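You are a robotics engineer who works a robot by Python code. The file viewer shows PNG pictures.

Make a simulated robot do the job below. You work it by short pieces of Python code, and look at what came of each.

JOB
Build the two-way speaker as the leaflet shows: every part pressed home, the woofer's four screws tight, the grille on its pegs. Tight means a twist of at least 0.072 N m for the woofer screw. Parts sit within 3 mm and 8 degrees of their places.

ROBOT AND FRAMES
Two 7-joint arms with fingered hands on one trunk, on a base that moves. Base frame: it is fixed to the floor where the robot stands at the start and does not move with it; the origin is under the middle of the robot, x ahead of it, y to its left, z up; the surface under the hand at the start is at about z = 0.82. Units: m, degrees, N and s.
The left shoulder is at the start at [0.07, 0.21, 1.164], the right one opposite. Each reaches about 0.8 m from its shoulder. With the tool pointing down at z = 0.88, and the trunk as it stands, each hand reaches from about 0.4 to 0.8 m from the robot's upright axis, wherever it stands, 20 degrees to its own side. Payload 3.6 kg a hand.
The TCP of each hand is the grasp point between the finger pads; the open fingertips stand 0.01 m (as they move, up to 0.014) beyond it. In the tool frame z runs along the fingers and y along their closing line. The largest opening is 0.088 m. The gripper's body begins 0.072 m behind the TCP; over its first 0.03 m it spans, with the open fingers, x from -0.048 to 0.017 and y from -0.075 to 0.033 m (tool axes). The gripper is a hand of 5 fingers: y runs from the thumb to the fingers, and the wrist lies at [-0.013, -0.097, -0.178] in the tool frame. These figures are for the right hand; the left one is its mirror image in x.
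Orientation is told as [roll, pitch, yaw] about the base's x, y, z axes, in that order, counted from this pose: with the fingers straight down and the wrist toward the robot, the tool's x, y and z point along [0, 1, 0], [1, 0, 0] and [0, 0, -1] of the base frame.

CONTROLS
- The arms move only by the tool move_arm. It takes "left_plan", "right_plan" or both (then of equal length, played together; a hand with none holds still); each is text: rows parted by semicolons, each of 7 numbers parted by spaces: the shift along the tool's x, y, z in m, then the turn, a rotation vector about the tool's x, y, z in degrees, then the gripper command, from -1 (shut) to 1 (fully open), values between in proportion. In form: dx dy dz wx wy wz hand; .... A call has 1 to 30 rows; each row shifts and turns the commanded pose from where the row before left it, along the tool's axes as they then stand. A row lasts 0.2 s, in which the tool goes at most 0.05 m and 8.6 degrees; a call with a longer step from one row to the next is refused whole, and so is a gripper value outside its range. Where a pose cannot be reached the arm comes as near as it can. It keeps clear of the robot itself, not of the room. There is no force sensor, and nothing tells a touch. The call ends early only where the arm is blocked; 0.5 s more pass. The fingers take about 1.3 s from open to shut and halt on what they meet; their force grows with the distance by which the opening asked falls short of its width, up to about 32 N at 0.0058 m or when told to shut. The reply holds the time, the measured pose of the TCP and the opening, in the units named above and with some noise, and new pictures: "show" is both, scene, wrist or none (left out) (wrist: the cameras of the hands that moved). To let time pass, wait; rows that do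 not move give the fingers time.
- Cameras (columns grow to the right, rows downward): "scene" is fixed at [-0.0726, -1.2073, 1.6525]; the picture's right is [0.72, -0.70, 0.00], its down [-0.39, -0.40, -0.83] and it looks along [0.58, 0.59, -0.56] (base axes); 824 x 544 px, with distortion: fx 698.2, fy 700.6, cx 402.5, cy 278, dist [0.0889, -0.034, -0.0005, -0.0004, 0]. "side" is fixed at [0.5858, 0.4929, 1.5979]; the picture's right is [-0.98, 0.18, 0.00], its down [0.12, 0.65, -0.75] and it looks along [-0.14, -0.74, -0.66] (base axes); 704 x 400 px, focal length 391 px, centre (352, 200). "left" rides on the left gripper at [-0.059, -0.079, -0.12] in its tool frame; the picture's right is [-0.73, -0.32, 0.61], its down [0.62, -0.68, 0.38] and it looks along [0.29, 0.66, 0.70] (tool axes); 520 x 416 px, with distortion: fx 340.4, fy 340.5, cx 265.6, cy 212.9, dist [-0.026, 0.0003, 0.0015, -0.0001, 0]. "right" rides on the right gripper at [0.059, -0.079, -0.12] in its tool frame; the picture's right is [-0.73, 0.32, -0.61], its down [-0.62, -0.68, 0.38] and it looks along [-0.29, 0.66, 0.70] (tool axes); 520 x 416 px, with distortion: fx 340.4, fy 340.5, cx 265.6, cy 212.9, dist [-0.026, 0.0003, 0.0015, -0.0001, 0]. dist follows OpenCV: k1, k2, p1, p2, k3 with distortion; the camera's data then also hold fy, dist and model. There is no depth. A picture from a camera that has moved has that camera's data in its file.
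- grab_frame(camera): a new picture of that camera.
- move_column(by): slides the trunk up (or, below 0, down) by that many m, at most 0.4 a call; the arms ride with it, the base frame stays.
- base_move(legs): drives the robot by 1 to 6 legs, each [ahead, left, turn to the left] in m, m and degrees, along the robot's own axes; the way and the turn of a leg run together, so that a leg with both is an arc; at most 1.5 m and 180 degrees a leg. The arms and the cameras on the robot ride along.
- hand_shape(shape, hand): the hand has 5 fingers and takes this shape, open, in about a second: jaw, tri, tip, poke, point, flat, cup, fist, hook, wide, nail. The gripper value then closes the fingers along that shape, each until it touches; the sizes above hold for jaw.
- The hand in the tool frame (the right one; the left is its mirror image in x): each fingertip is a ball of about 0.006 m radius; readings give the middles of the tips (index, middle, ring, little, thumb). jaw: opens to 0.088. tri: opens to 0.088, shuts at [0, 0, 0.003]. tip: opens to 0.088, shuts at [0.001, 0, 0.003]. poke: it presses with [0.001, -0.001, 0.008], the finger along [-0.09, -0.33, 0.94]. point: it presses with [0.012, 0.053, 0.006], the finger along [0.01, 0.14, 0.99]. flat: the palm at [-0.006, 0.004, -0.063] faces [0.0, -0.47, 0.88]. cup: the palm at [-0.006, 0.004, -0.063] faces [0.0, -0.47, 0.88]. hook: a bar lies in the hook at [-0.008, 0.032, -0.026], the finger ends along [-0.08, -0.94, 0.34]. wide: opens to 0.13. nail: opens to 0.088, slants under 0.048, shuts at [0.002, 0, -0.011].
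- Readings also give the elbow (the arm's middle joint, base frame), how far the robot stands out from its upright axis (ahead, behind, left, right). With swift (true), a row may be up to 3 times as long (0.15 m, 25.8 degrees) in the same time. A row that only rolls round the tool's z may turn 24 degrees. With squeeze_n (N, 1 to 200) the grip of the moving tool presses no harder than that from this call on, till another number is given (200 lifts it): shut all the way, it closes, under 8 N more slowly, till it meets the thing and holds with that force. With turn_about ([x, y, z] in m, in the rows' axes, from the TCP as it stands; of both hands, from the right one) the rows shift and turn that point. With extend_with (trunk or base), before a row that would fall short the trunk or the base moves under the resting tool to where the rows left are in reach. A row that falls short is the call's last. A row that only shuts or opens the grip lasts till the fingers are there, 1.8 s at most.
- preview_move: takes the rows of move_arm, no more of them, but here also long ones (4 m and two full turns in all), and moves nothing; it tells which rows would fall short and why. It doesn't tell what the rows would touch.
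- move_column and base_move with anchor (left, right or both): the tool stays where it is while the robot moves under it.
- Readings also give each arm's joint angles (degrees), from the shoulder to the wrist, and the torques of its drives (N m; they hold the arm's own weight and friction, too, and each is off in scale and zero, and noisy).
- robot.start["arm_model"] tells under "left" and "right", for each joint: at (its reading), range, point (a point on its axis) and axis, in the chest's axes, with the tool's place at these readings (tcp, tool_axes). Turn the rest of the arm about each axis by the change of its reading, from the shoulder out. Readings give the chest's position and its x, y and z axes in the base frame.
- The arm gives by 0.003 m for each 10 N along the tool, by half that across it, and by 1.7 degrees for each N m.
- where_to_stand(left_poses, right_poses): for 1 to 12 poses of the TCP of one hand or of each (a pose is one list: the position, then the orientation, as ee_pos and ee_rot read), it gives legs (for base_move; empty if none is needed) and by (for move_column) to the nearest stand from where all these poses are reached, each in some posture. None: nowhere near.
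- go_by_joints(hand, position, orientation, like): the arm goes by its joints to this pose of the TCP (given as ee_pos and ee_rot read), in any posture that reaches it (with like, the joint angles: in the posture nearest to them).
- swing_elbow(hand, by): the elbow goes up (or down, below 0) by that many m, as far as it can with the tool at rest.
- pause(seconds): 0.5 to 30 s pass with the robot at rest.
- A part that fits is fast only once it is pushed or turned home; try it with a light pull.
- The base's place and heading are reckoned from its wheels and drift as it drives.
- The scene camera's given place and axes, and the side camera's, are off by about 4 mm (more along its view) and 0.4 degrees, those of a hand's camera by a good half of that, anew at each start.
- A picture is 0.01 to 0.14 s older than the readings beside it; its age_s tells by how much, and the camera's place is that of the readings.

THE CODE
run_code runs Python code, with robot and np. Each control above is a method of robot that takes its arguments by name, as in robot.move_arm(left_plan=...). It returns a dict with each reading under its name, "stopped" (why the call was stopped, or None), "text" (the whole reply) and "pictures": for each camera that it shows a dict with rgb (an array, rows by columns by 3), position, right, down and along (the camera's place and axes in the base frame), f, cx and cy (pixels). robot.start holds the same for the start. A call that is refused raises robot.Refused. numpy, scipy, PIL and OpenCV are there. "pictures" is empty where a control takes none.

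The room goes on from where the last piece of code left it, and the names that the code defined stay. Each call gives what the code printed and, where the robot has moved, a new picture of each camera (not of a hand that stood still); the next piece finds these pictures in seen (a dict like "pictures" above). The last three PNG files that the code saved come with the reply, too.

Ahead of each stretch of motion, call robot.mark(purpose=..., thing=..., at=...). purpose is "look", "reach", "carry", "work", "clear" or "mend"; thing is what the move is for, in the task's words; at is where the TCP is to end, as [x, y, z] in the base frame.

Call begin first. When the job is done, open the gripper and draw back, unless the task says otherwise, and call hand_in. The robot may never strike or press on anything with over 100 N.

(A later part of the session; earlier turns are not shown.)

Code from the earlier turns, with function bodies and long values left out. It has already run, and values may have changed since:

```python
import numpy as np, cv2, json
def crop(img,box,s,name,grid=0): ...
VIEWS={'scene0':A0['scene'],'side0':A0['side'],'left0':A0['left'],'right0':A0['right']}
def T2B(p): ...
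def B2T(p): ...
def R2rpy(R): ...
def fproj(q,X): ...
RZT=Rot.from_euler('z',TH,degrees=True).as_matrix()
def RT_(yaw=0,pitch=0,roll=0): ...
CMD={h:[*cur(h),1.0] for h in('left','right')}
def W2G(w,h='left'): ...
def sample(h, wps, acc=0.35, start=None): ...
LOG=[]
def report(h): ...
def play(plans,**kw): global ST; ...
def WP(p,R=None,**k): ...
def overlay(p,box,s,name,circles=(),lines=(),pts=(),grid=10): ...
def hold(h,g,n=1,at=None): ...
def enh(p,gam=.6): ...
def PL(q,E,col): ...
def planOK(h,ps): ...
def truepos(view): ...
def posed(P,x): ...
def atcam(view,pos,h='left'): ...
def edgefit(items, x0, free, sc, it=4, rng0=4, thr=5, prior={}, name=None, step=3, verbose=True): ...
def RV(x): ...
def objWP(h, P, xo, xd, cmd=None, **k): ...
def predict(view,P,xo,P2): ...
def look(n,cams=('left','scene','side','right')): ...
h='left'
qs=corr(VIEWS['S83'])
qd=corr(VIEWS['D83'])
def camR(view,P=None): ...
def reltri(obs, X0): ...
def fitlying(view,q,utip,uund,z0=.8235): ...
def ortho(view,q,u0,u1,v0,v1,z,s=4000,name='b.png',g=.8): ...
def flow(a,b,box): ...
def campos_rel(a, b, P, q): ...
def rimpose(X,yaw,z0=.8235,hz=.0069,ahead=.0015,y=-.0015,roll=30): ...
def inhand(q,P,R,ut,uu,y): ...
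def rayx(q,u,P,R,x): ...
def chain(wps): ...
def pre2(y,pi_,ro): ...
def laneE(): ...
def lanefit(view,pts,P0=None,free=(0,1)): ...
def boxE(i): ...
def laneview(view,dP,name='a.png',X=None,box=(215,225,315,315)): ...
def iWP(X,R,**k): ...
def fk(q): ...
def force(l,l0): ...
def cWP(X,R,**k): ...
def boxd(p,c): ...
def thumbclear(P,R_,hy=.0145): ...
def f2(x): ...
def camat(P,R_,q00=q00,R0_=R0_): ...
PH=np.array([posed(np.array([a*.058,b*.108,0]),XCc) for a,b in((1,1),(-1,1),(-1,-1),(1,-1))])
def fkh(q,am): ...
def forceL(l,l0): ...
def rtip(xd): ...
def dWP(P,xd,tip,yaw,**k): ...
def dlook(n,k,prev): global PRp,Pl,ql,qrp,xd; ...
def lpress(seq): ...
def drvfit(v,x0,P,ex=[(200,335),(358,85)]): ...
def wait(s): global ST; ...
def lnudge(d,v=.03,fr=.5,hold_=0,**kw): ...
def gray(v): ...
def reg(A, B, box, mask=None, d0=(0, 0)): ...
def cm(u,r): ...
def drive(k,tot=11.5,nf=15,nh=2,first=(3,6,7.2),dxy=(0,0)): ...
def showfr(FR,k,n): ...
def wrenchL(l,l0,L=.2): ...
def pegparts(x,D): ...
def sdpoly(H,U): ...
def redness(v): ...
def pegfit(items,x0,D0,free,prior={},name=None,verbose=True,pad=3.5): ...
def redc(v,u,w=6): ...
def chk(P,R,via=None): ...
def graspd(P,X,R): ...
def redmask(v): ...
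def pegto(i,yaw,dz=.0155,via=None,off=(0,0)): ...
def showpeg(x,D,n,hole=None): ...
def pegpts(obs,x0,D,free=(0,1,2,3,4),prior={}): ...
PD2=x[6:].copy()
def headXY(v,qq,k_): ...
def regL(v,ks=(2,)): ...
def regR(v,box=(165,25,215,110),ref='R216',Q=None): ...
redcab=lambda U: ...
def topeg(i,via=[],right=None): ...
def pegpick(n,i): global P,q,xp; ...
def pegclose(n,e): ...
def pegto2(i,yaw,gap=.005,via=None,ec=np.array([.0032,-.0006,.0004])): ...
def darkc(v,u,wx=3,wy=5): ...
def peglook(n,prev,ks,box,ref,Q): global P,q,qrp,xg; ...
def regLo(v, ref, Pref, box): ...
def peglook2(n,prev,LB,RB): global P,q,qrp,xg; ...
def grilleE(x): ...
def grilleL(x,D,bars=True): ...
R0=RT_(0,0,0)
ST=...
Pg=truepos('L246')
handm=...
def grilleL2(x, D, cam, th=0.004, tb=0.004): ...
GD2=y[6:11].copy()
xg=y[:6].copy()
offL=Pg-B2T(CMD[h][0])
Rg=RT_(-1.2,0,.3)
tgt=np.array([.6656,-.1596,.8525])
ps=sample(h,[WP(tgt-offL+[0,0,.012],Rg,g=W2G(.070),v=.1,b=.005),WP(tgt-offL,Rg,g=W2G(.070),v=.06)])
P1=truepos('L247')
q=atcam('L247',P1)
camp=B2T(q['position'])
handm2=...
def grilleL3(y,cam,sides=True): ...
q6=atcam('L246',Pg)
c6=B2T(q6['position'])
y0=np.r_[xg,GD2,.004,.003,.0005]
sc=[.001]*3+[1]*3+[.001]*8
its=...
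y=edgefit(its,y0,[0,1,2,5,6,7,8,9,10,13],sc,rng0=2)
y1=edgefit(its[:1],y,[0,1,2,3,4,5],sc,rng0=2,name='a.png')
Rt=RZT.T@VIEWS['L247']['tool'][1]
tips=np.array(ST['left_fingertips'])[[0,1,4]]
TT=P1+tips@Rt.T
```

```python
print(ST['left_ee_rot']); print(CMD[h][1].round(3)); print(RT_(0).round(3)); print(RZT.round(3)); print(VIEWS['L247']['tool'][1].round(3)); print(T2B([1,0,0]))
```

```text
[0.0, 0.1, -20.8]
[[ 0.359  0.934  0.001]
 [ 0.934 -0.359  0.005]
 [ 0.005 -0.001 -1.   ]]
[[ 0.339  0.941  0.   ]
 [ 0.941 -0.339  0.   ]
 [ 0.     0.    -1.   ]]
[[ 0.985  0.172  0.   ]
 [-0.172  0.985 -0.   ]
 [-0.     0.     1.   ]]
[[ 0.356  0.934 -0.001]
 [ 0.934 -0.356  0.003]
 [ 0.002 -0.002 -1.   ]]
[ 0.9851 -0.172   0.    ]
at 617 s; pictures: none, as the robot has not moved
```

```python
print(R0.round(3))
R0=np.array([[0,1,0],[1,0,0],[0,0,-1.]]).T
report(h)
last=None
for l in LOG:
    for hh in('left','right'):
        if l.get(hh+'_shape')=='tri':
            t=np.array(l[hh+'_fingertips'])*1000
            key=(hh,round(l[hh+'_width']*1000/4))
            if key!=last and l[hh+'_width']>.02: print(l['time_s'],hh,l[hh+'_width'],t[0],t[1],t[4])
            last=key
```

```text
[[ 0.172  0.985  0.   ]
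 [ 0.985 -0.172  0.   ]
 [ 0.     0.    -1.   ]]
left t 617.1 T [ 0.6669 -0.1591  0.8516] rpy [  0.    0.1 -10.9] err mm [ 2.8  1.3 -3.4] deg [-0.3  0.1  0.2] w 0.0725 chest 1.2305 
   q [62.5, 55.6, -88.6, 92.8, 45.9, -39.4, 44.8] 
   tq [15.17, 3.69, 4.65, 1.12, -0.28, 0.37, 0.14] stopped None
8.9 left 0.0446 [-6.8 27.7  3.7] [ 7.1 29.4  2.7] [  0.1 -29.8   3.1]
16.9 left 0.0421 [-7.4 26.7  3.3] [ 7.5 27.6  3.3] [  0.1 -27.9   2.8]
18.5 left 0.0419 [-7.4 26.7  3.3] [ 7.5 27.6  3.3] [  0.1 -27.9   2.8]
28.1 left 0.0364 [-6.5 23.5  3.3] [ 6.8 22.   3.2] [ -0.5 -25.4   3.5]
36.9 left 0.0305 [-7.2 21.9  3. ] [ 6.7 21.3  2.9] [  0.4 -21.9   1.9]
39.1 left 0.0292 [-6.8 21.1  4.8] [ 7.3 20.2  2.7] [  0.3 -21.5   3.5]
40.0 left 0.0306 [-7.3 20.6  3.1] [ 7.3 20.2  2.7] [  0.3 -21.5   3.5]
41.8 left 0.0213 [-6.2 16.3  3.3] [ 6.9 18.   4.5] [  0.4 -18.9   1.9]
47.6 left 0.0255 [-7.2 18.9  3. ] [ 7.5 18.6  3.1] [  0.4 -20.2   2.6]
68.1 left 0.036 [-6.6 23.9  3. ] [ 7.1 23.8  2.6] [  0.3 -25.    2.1]
82.8 left 0.0341 [-7.7 23.1  4.1] [ 6.9 22.8  2.8] [ -0.2 -23.4   2. ]
87.6 left 0.0307 [-6.6 20.2  2.9] [ 7.9 20.2  3.2] [  0.2 -21.8   2. ]
130.6 left 0.0239 [-7.9 16.7  2.8] [ 6.8 15.6  3.9] [ -0.2 -17.4   2.4]
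147.3 left 0.0484 [-8.4 30.   2.8] [ 6.7 31.1  3.1] [  0.4 -31.    2.2]
155.9 left 0.0294 [-6.4 18.   2.8] [ 9.  19.9  3.1] [  0.5 -22.5   2. ]
157.3 left 0.0224 [-6.9 16.8  2.8] [ 5.9 18.4  2.8] [  0.5 -22.5   2. ]
172.5 left 0.0474 [-7.  28.8  3.7] [ 7.3 30.7  3.5] [  0.3 -31.4   2.5]
177.6 left 0.0677 [-6.9 39.8  4.1] [ 8.  40.1  2.4] [  0.  -41.    2.5]
181.9 left 0.05 [-6.9 30.6  3.8] [ 8.1 29.4  3. ] [  0.1 -31.2   2.7]
190.9 left 0.0415 [-7.  30.6  2.9] [ 7.5 28.2  2.9] [  0.2 -31.1   2.6]
194.1 left 0.066 [-7.4 38.9  4. ] [ 6.5 39.4  3.2] [ -0.6 -39.7   2.1]
198.4 left 0.0583 [-7.8 33.6  3.9] [ 6.1 34.7  3.1] [ -0.2 -35.1   3. ]
201.3 left 0.0288 [-8.5 19.1  3.1] [ 7.2 17.7  3.5] [  0.  -24.2   1. ]
209.7 left 0.0223 [-6.8 17.8  2.6] [ 7.7 16.2  3.3] [ -0.8 -23.6   2.9]
211.7 left 0.0473 [-8.6 29.8  3. ] [ 6.6 31.6  2.8] [ -0.4 -30.2   3.4]
213.9 left 0.0228 [-7.5 17.6  3.3] [ 6.7 17.3  2.9] [  0.  -16.6   2. ]
221.1 left 0.0307 [-7.7 21.7  2.7] [ 6.7 22.3  3.2] [  0.  -22.2   2.8]
239.8 left 0.0276 [-7.9 20.2  3.9] [ 7.7 20.9  2.6] [  0.3 -20.4   3.2]
246.5 left 0.0599 [-6.4 34.8  4.1] [ 7.9 34.2  3.9] [ -0.2 -34.8   2.2]
250.3 left 0.0343 [-7.  20.9  3.3] [ 6.5 22.   3.2] [ -0.6 -26.9   1.9]
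252.3 left 0.0291 [-7.  20.9  3.3] [ 6.1 21.4  2.7] [ -0.7 -26.7   3. ]
473.3 left 0.0303 [-5.1 20.7  3.2] [ 9. 17.  2.] [ -9.4 -27.7   2.3]
479.9 left 0.0283 [-5.9 22.1  4.1] [ 9. 17.  2.] [-14.2 -27.1   2.2]
482.9 left 0.0309 [-4.9 21.8  4.3] [ 8.7 15.4  1.6] [-15.8 -26.4   2.1]
487.5 left 0.0342 [-6.7 21.6  4.3] [ 7.9 19.1  2.3] [ -7.8 -29.1   2.4]
488.7 left 0.0307 [-4.1 22.1  3.7] [ 8.  16.   2.2] [-17.9 -26.2   1.4]
489.6 left 0.0299 [-4.1 22.1  3.7] [ 8.8 15.9  1.1] [-17.2 -25.9   1.7]
494.4 left 0.0306 [-4.1 22.5  3.6] [ 9.2 15.1  1.5] [-18.2 -25.3   0.8]
498.7 left 0.0298 [-4.5 22.6  4. ] [ 7.3 16.1  2.9] [-16.7 -26.4   2.2]
503.2 left 0.0308 [-5.1 22.5  1.7] [ 7.3 16.1  1.8] [-17.  -26.2   0.9]
507.9 left 0.0298 [-5.  22.   4.2] [ 8.7 16.4  2.7] [-18.2 -26.4   0.7]
513.6 left 0.0315 [-5.4 22.   2.9] [ 7.5 17.5  2.6] [-14.3 -27.1   1.6]
523.9 left 0.0636 [-7.5 37.   3.5] [ 6.7 36.5  3.5] [ -0.4 -37.9   2.6]
527.6 left 0.0305 [-7.3 20.8  2.8] [ 7.2 20.8  4.1] [  0.3 -21.3   1.9]
529.4 left 0.0223 [-7.7 18.7  4.4] [ 6.9 18.   3.5] [  0.3 -18.5   2.7]
615.7 left 0.0846 [-7.3 48.9  2.3] [ 8.4 45.2  4. ] [  0.3 -49.3   0.6]
617.1 left 0.0725 [-7.1 43.2  3.9] [ 7.6 39.7  4.4] [ -0.3 -38.1   3.3]
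at 617 s; pictures: none, as the robot has not moved
```

```python
offL=(offL+P1-B2T(CMD[h][0]))/2; print(offL*1000)
Rg=RT_(-1.0,0,.2)
tgt=np.array([.6660,-.1598,.8362])
ps=sample(h,[WP(tgt-offL+[0,0,.0125],Rg,v=.06,b=.002),WP(tgt-offL,Rg,v=.04)])
if planOK(h,ps):
    play({h:ps})
    print(np.array(ST['left_fingertips'])*1000)
    look(248,('left',))
    P2=truepos('L248'); q=atcam('L248',P2); camp=B2T(q['position']); print(P2)
    overlay(enh(VIEWS['L248'],.8),(0,0,520,416),2.6,'a.png',lines=PL(q,grilleL3(y,camp,False),(0,255,255)),grid=20)
    crop(enh(VIEWS['L248'],.6),(215,170,345,400),5,'b.png',10)
```

```text
[ 1.6198  0.283  -2.7169]
TEXT: ["left joints allow a turn about the tool's z of: [20.0, -120.0]"]
left t 619.2 T [ 0.6668 -0.1605  0.8359] rpy [ 0.   0.2 -1.1] err mm [ 2.5 -0.4 -3. ] deg [-0.2  0.2 -0.1] w 0.0711 chest 1.2305 
   q [58.4, 53.3, -85.8, 92.4, 36.5, -45.2, 58.8] 
   tq [14.75, 4.21, 4.32, 1.02, -0.23, 0.35, 0.1] stopped None
[[ -7.   39.    4.7]
 [  7.   41.1   4.4]
 [ 20.8  -6.2 -47.5]
 [ 31.   -7.3 -51.7]
 [ -0.5 -43.    3.1]]
L248 tool by cam pose [ 0.6654 -0.1608  0.8368] minus cmd [ 1.  -0.7 -2.2] [-0.11  0.24 -0.21]
[ 0.666  -0.1614  0.8365]
at 619 s; pictures: scene, left, side, a.png, b.png
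```

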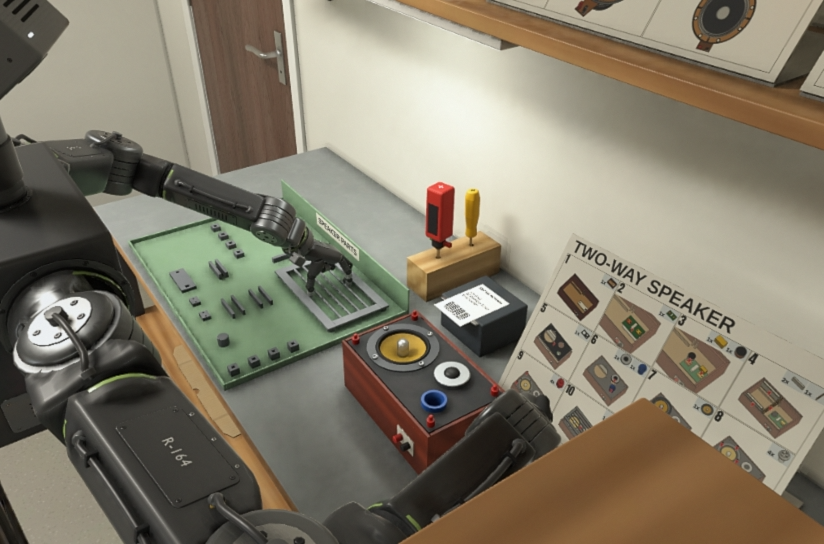

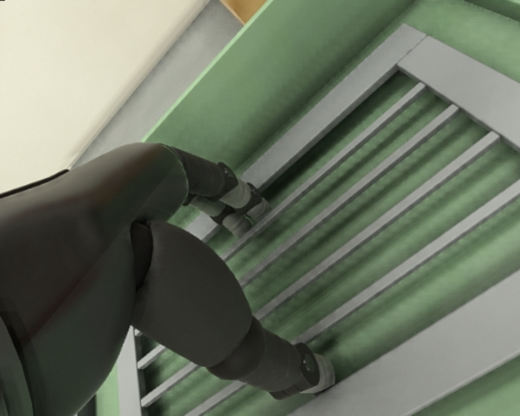

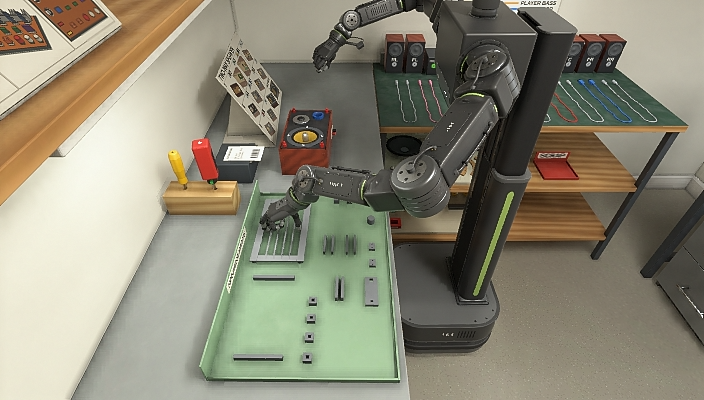

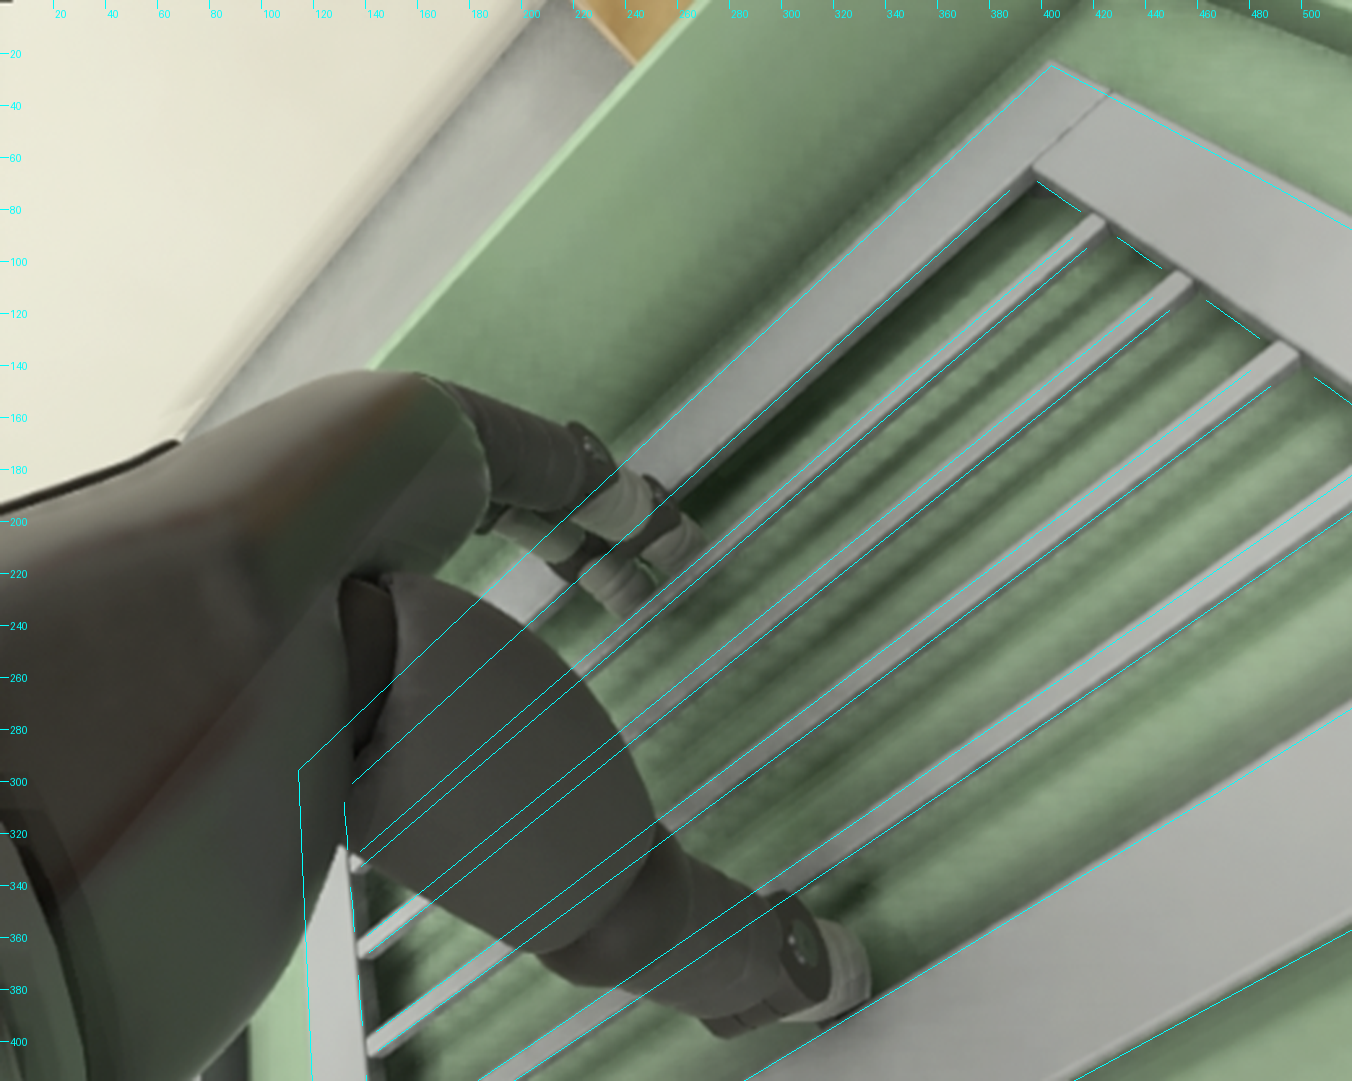

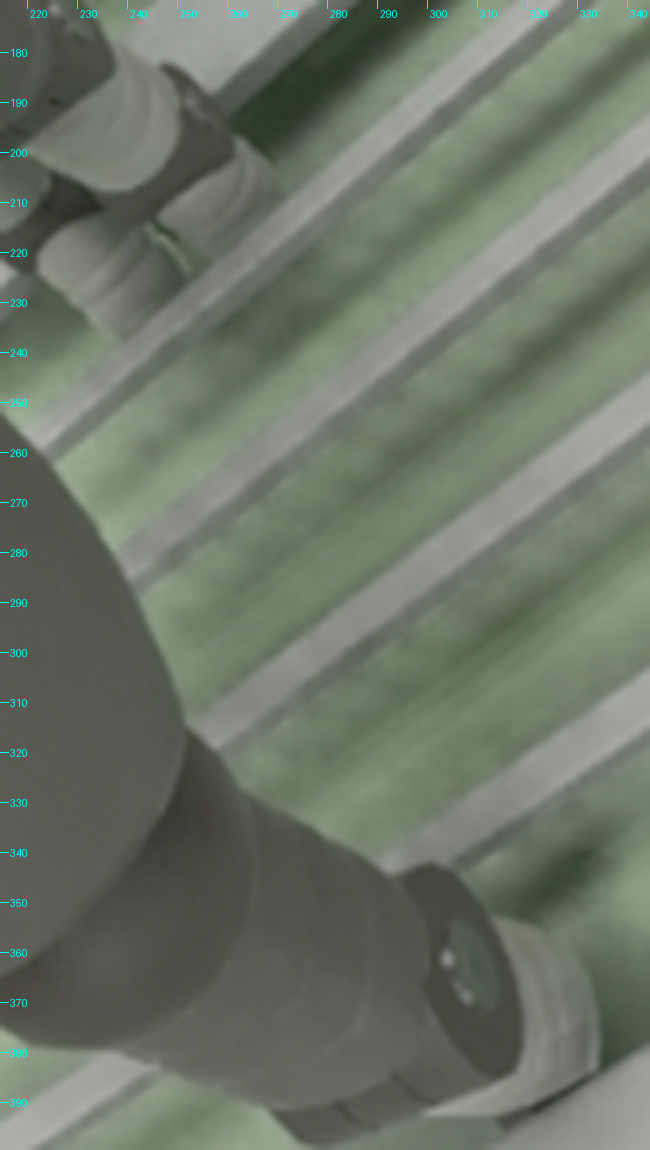

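```python
handm3=[[(0,190),(140,138),(185,148),(250,176),(278,210),(255,238),(238,242),(240,275),(260,320),(305,336),(338,362),(337,392),(280,402),(205,370),(135,327),(70,416),(0,416)]]
ya=edgefit([dict(view='L248',cam=q,lines=lambda y:grilleL3(y,camp,False),mask=handm3)],y+np.r_[0,-.001,0,0,0,0,np.zeros(8)],[0,1,2,3,4,5],sc,rng0=3)
robot.mark(purpose='reach',thing='grille',at=list(CMD[h][0]))
play({h:hold(h,-1.)},squeeze_n=10)
print(np.array(ST['left_fingertips'])*1000)
look(249,('left',))
P3=truepos('L249'); q=atcam('L249',P3); camp=B2T(q['position']); print(P3)
yb=edgefit([dict(view='L249',cam=q,lines=lambda y:grilleL3(y,camp,False),mask=handm3)],ya,[0,1,2,3,4,5],sc,rng0=3,name='a.png')
crop(enh(VIEWS['L249'],.6),(215,170,345,400),5,'b.png',10)
```

```text
edgefit [ 667.82 -160.96  834.67    0.35   -0.31   -0.44] n 698 med 0.08 sd [0.09 0.24 0.15 0.14 0.16 0.09]
TEXT: ["left joints allow a turn about the tool's z of: [20.0, -120.0]"]
left t 620.6 T [ 0.6668 -0.1595  0.8366] rpy [-0.1  0.4 -1.1] err mm [ 2.4  0.6 -2.3] deg [-0.3  0.4 -0.1] w 0.0585 chest 1.2305 
   q [58.4, 53.2, -85.8, 92.3, 36.7, -45.2, 58.7] 
   tq [15.5, 3.57, 4.81, 1.05, -0.4, 0.33, 0.12] stopped None
[[ -7.2  36.4   3.7]
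 [  7.   35.8   2.4]
 [ 19.5  -6.2 -50.2]
 [ 30.2  -7.  -56.5]
 [  0.1 -36.3   2.8]]
L249 tool by cam pose [ 0.6653 -0.1598  0.8354] minus cmd [ 1.   0.2 -3.5] [-0.15  0.39 -0.1 ]
[ 0.6659 -0.1605  0.8362]
edgefit [ 667.16 -160.24  835.78    0.43   -1.37   -0.41] n 693 med 0.08 sd [0.09 0.23 0.15 0.14 0.15 0.09]
at 621 s; pictures: scene, left, side, a.png, b.png
```

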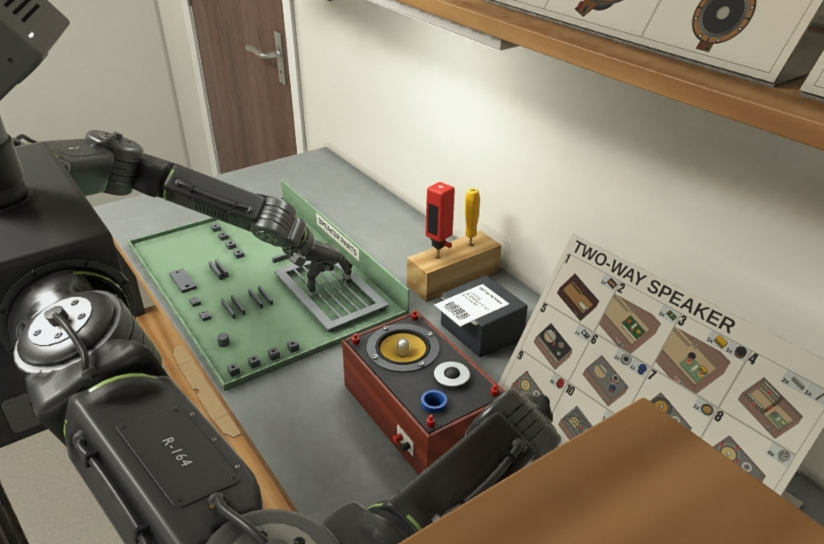

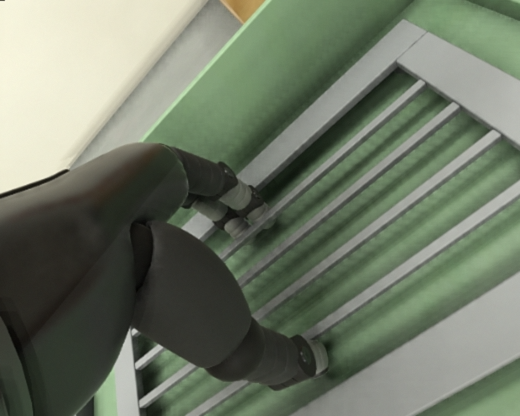

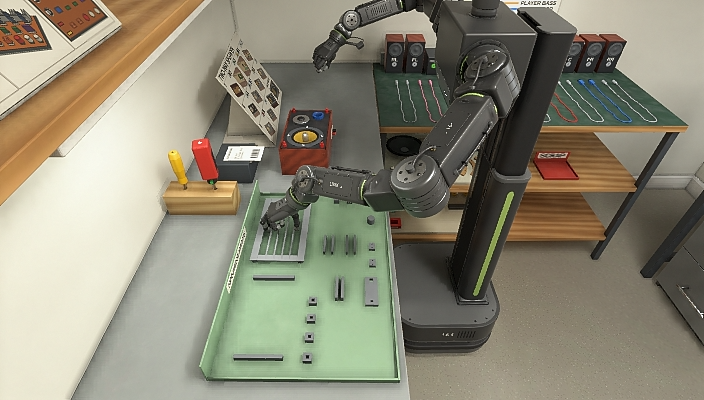

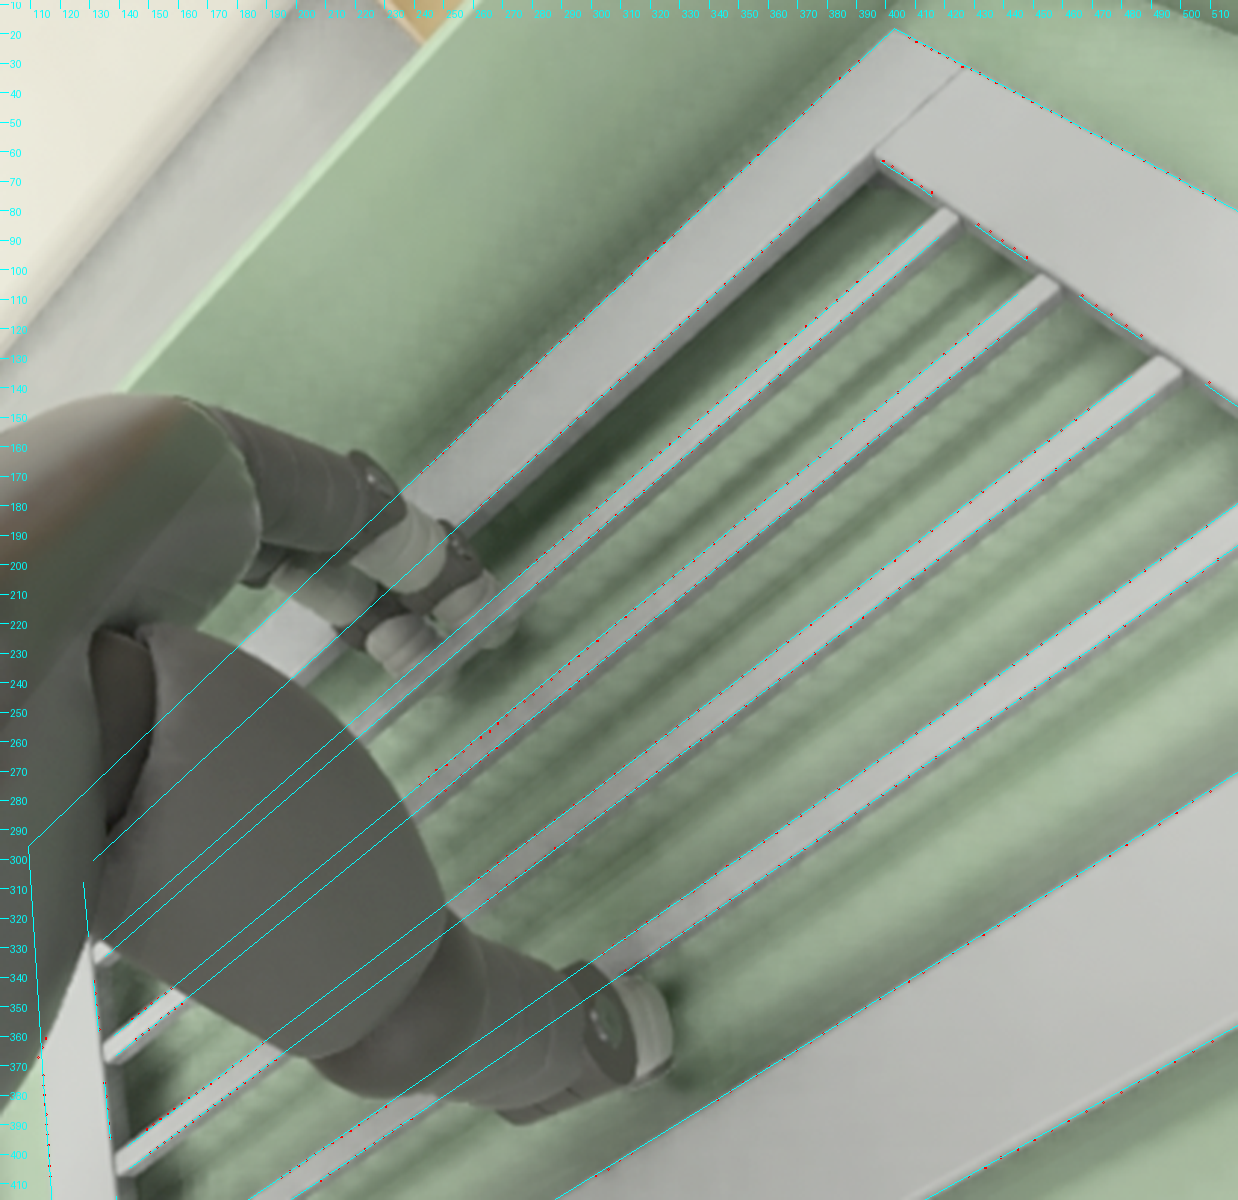

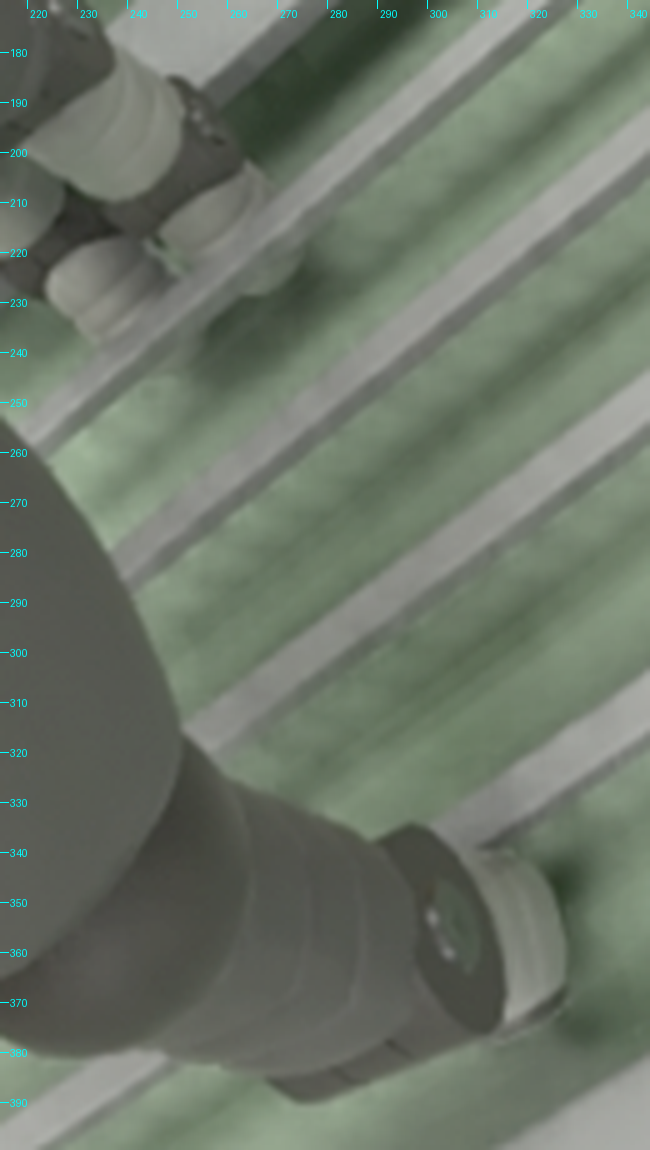

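```python
xo=yb[:6].copy(); xd=np.array([.6288,-.5383,.9615,.35,-.3,-1.0])
w=objWP(h,P3,xo,xd); dO=np.array([.0032,-.0005,0])-offL; w['p']=w['p']-T2B(dO)
tp=B2T(w['p']); print(tp,R2rpy(RZT.T@w['R']))
p0=B2T(CMD[h][0])
ps=sample(h,[WP(p0+[0,0,.02],v=.08,b=.008),WP([.652,-.175,.995],v=.16,b=.06),WP([tp[0],tp[1],.995],w['R'],v=.2,b=.025),WP(tp,w['R'],v=.07)],acc=.25)
print(len(ps)); print(np.array([B2T(p[0]) for p in ps]).round(3))
ok=planOK(h,ps); print(ok)
if ok:
    robot.mark(purpose='carry',thing='grille',at=list(w['p']))
    play({h:ps})
    print(np.array(ST['left_fingertips'])*1000)
    look(250)
    crop(enh(VIEWS['L250'],.7),(0,0,520,416),2.6,'a.png',20); crop(enh(VIEWS['R250'],.7),(60,0,300,192),5,'b.png',10); crop(VIEWS['S250'],(320,270,530,460),5,'c.png',10)
```

```text
[ 0.6244 -0.5373  0.9619] [ 0.1086  1.0719 -1.5865]
19
[[ 0.664 -0.16   0.844]
 [ 0.664 -0.16   0.858]
 [ 0.663 -0.162  0.878]
 [ 0.66  -0.165  0.908]
 [ 0.657 -0.169  0.939]
 [ 0.654 -0.179  0.969]
 [ 0.65  -0.204  0.99 ]
 [ 0.647 -0.243  0.995]
 [ 0.644 -0.283  0.995]
 [ 0.641 -0.323  0.995]
 [ 0.638 -0.363  0.995]
 [ 0.635 -0.403  0.995]
 [ 0.632 -0.442  0.995]
 [ 0.629 -0.481  0.995]
 [ 0.626 -0.511  0.995]
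 [ 0.625 -0.531  0.992]
 [ 0.624 -0.537  0.98 ]
 [ 0.624 -0.537  0.967]
 [ 0.624 -0.537  0.962]]
True
TEXT: ["left joints allow a turn about the tool's z of: [120.0, -40.0]"]
left t 625.6 T [ 0.6269 -0.5366  0.9605] rpy [-0.4  1.  -1.4] err mm [ 2.5  0.8 -1.4] deg [-0.5 -0.1  0.2] w 0.0571 chest 1.2346 
   q [93.7, -1.7, -111.3, 85.9, 56.8, -69.2, 98.2] 
   tq [19.58, 0.87, 4.73, -0.5, -0.47, -0.12, 0.08] stopped None
[[ -7.2  36.4   3.7]
 [  6.2  35.    2.7]
 [ 21.6  -3.5 -55.3]
 [ 31.3  -4.7 -58.9]
 [ -0.1 -34.8   3. ]]
L250 tool by cam pose [ 0.6266 -0.5376  0.9611] minus cmd [ 2.2 -0.3 -0.9] [-0.28 -0.01  0.18]
R250 tool by cam pose [ 0.5937 -0.805   0.9966] minus cmd [-1.3 -0.   1.6] [-0.28 -0.06 -0.08]
at 626 s; pictures: scene, left, side, a.png, b.png, c.png
```

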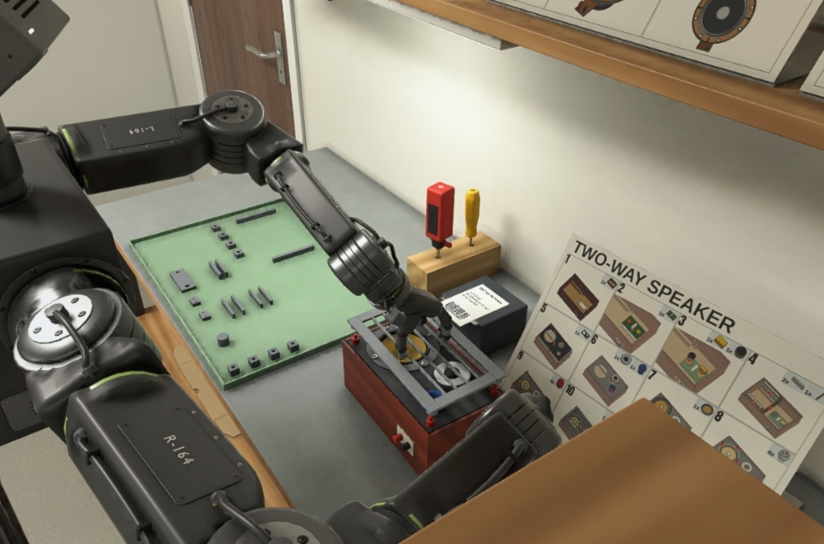

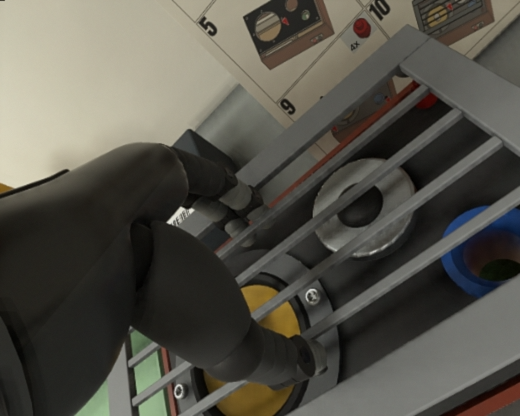

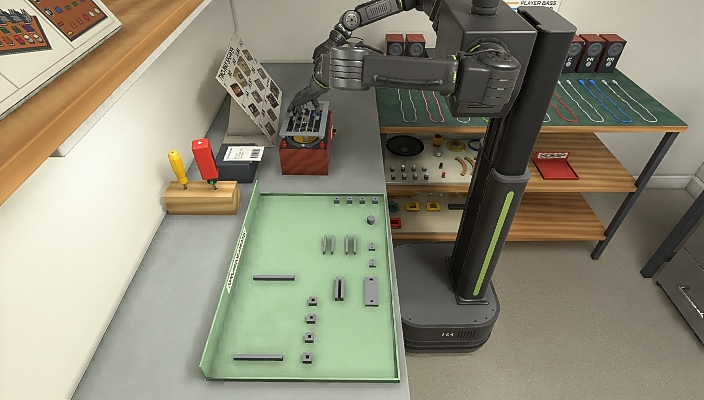

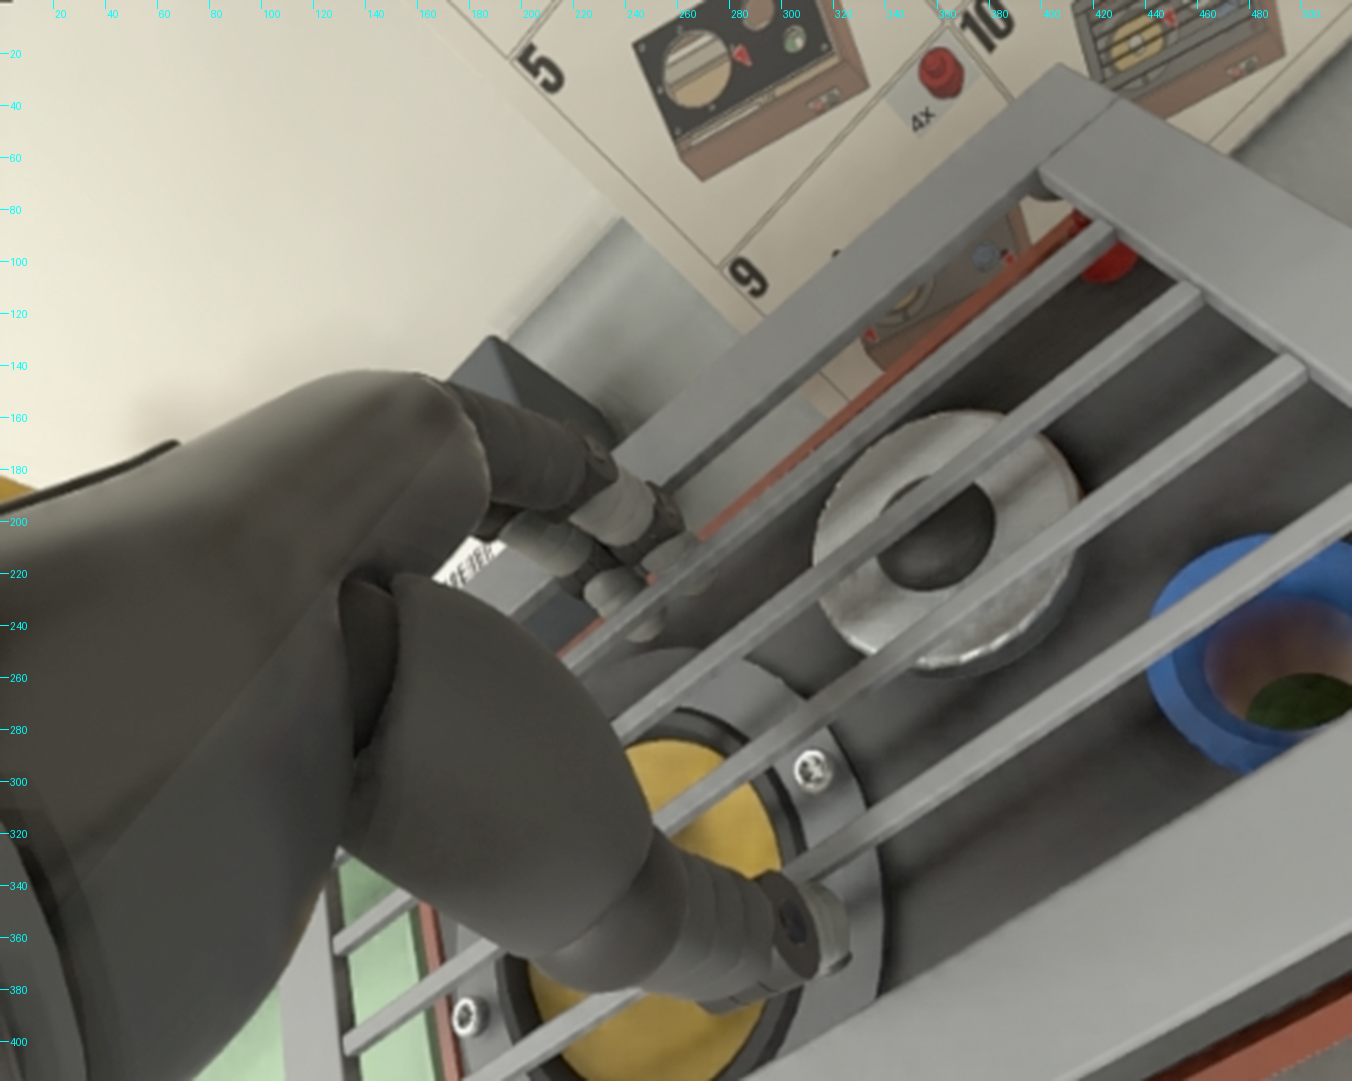

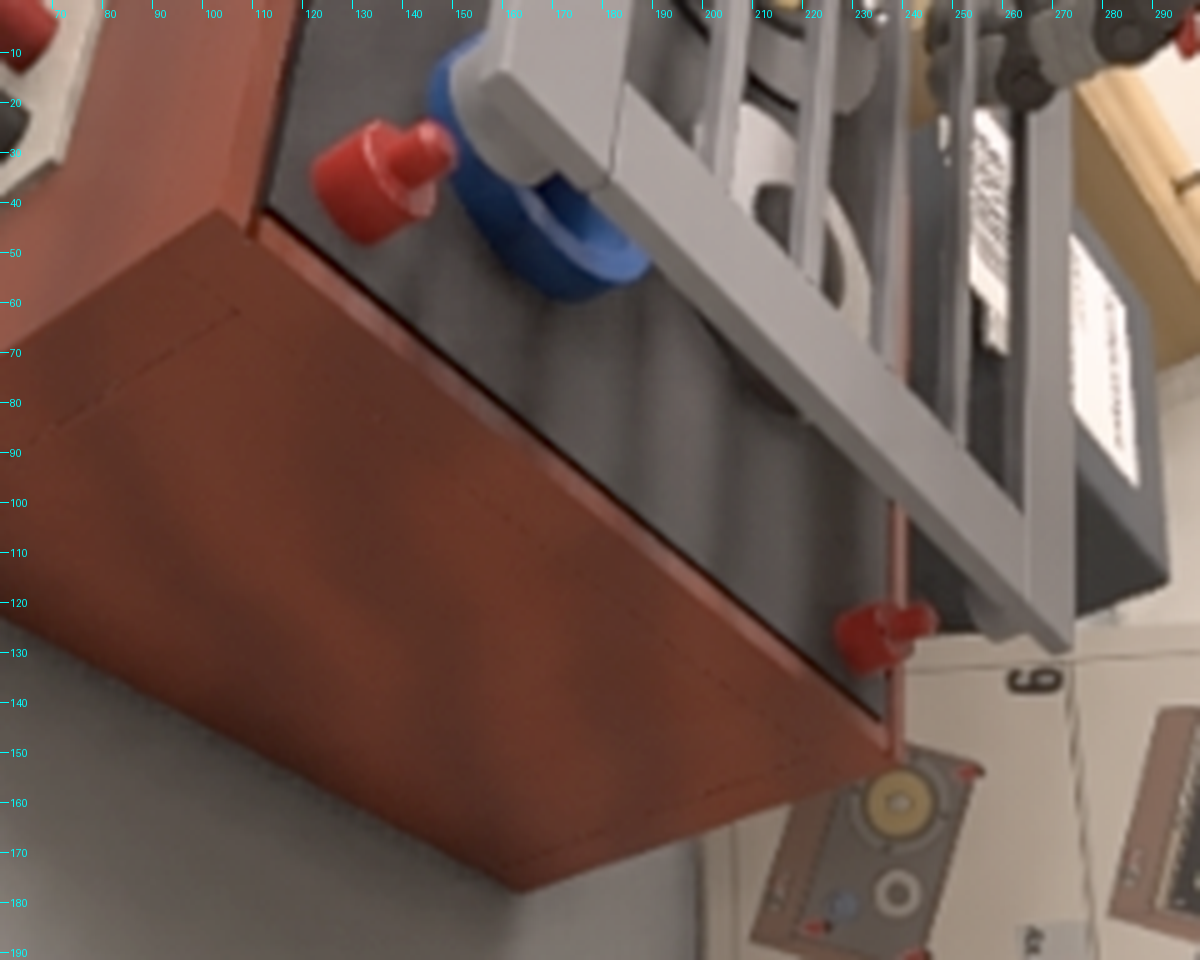

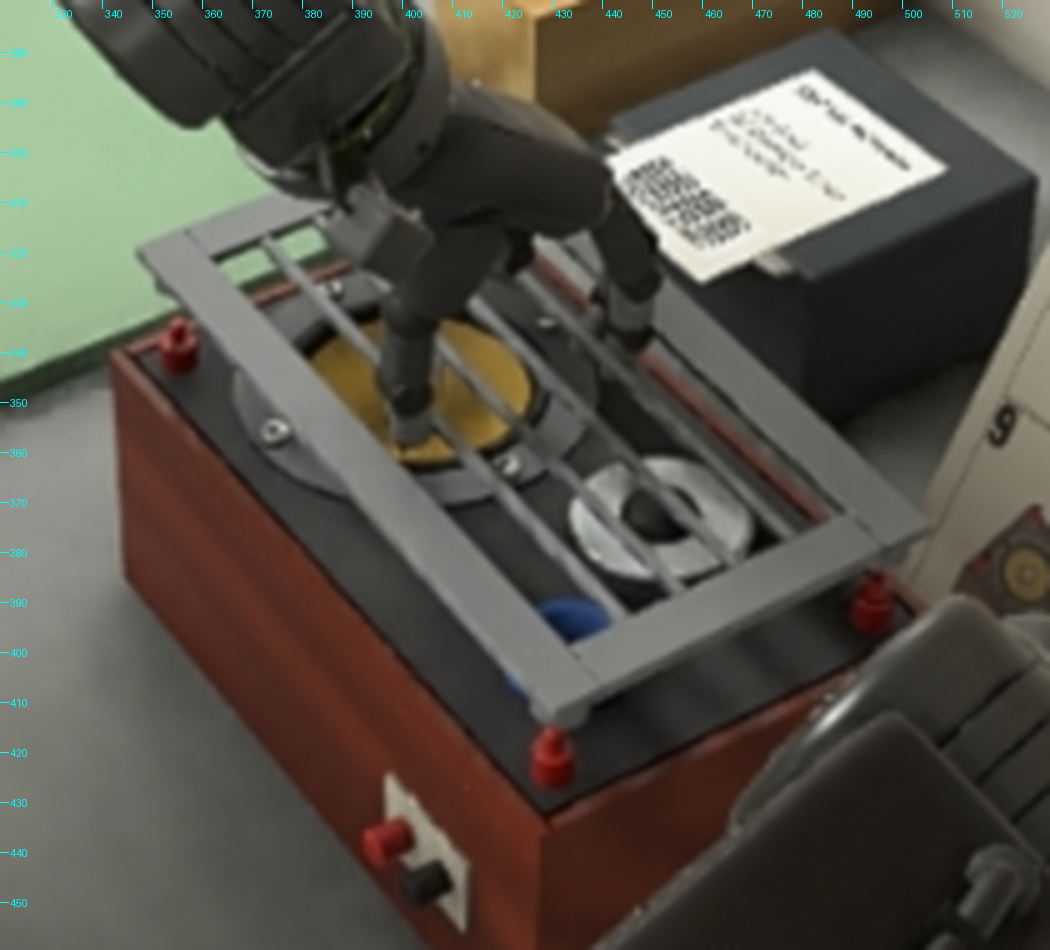

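```python
print(PD2, PH)
P4=truepos('L250'); qL=atcam('L250',P4); print(P4)
PRr,qR=camR('R250'); print(PRr,B2T(qR['position']),B2T(qs['position']),B2T(qd['position']),B2T(qL['position']))
yg=np.r_[predict('L249',P3,yb[:6],P4),.067,.117,.0178,.0197,.0037,.004,.003,.0003]; yg[:3]=B2T(qL['position'])+(yg[:3]-B2T(qL['position']))*.973; print(yg)
crop(VIEWS['D250'],(268,90,348,182),12,'c.png',10)
overlay(enh(VIEWS['R250'],.7),(100,0,300,150),6,'b.png',lines=PL(qR,grilleL3(yg,B2T(qR['position'])),(0,255,255)))
overlay(enh(VIEWS['S250'],.7),(335,295,520,445),6,'a.png',lines=PL(qs,grilleL3(yg,B2T(qs['position']),False),(0,255,255)))
```

```text
[0.0057 0.0093 0.0028 0.0082 0.0029 0.01  ] [[ 0.6877 -0.4319  0.9187]
 [ 0.5717 -0.4297  0.9187]
 [ 0.5675 -0.6457  0.9187]
 [ 0.6835 -0.6479  0.9187]]
[ 0.6266 -0.5379  0.9609]
[ 0.5938 -0.8056  0.9964] [ 0.4642 -0.8335  1.0758] [ 0.1357 -1.2072  1.655 ] [0.4833 0.587  1.5981] [ 0.5496 -0.5955  1.0811]
[ 0.6258 -0.5392  0.9638  0.35   -0.3    -1.      0.067   0.117   0.0178  0.0197  0.0037  0.004   0.003   0.0003]
at 626 s; pictures: c.png, b.png, a.png
```

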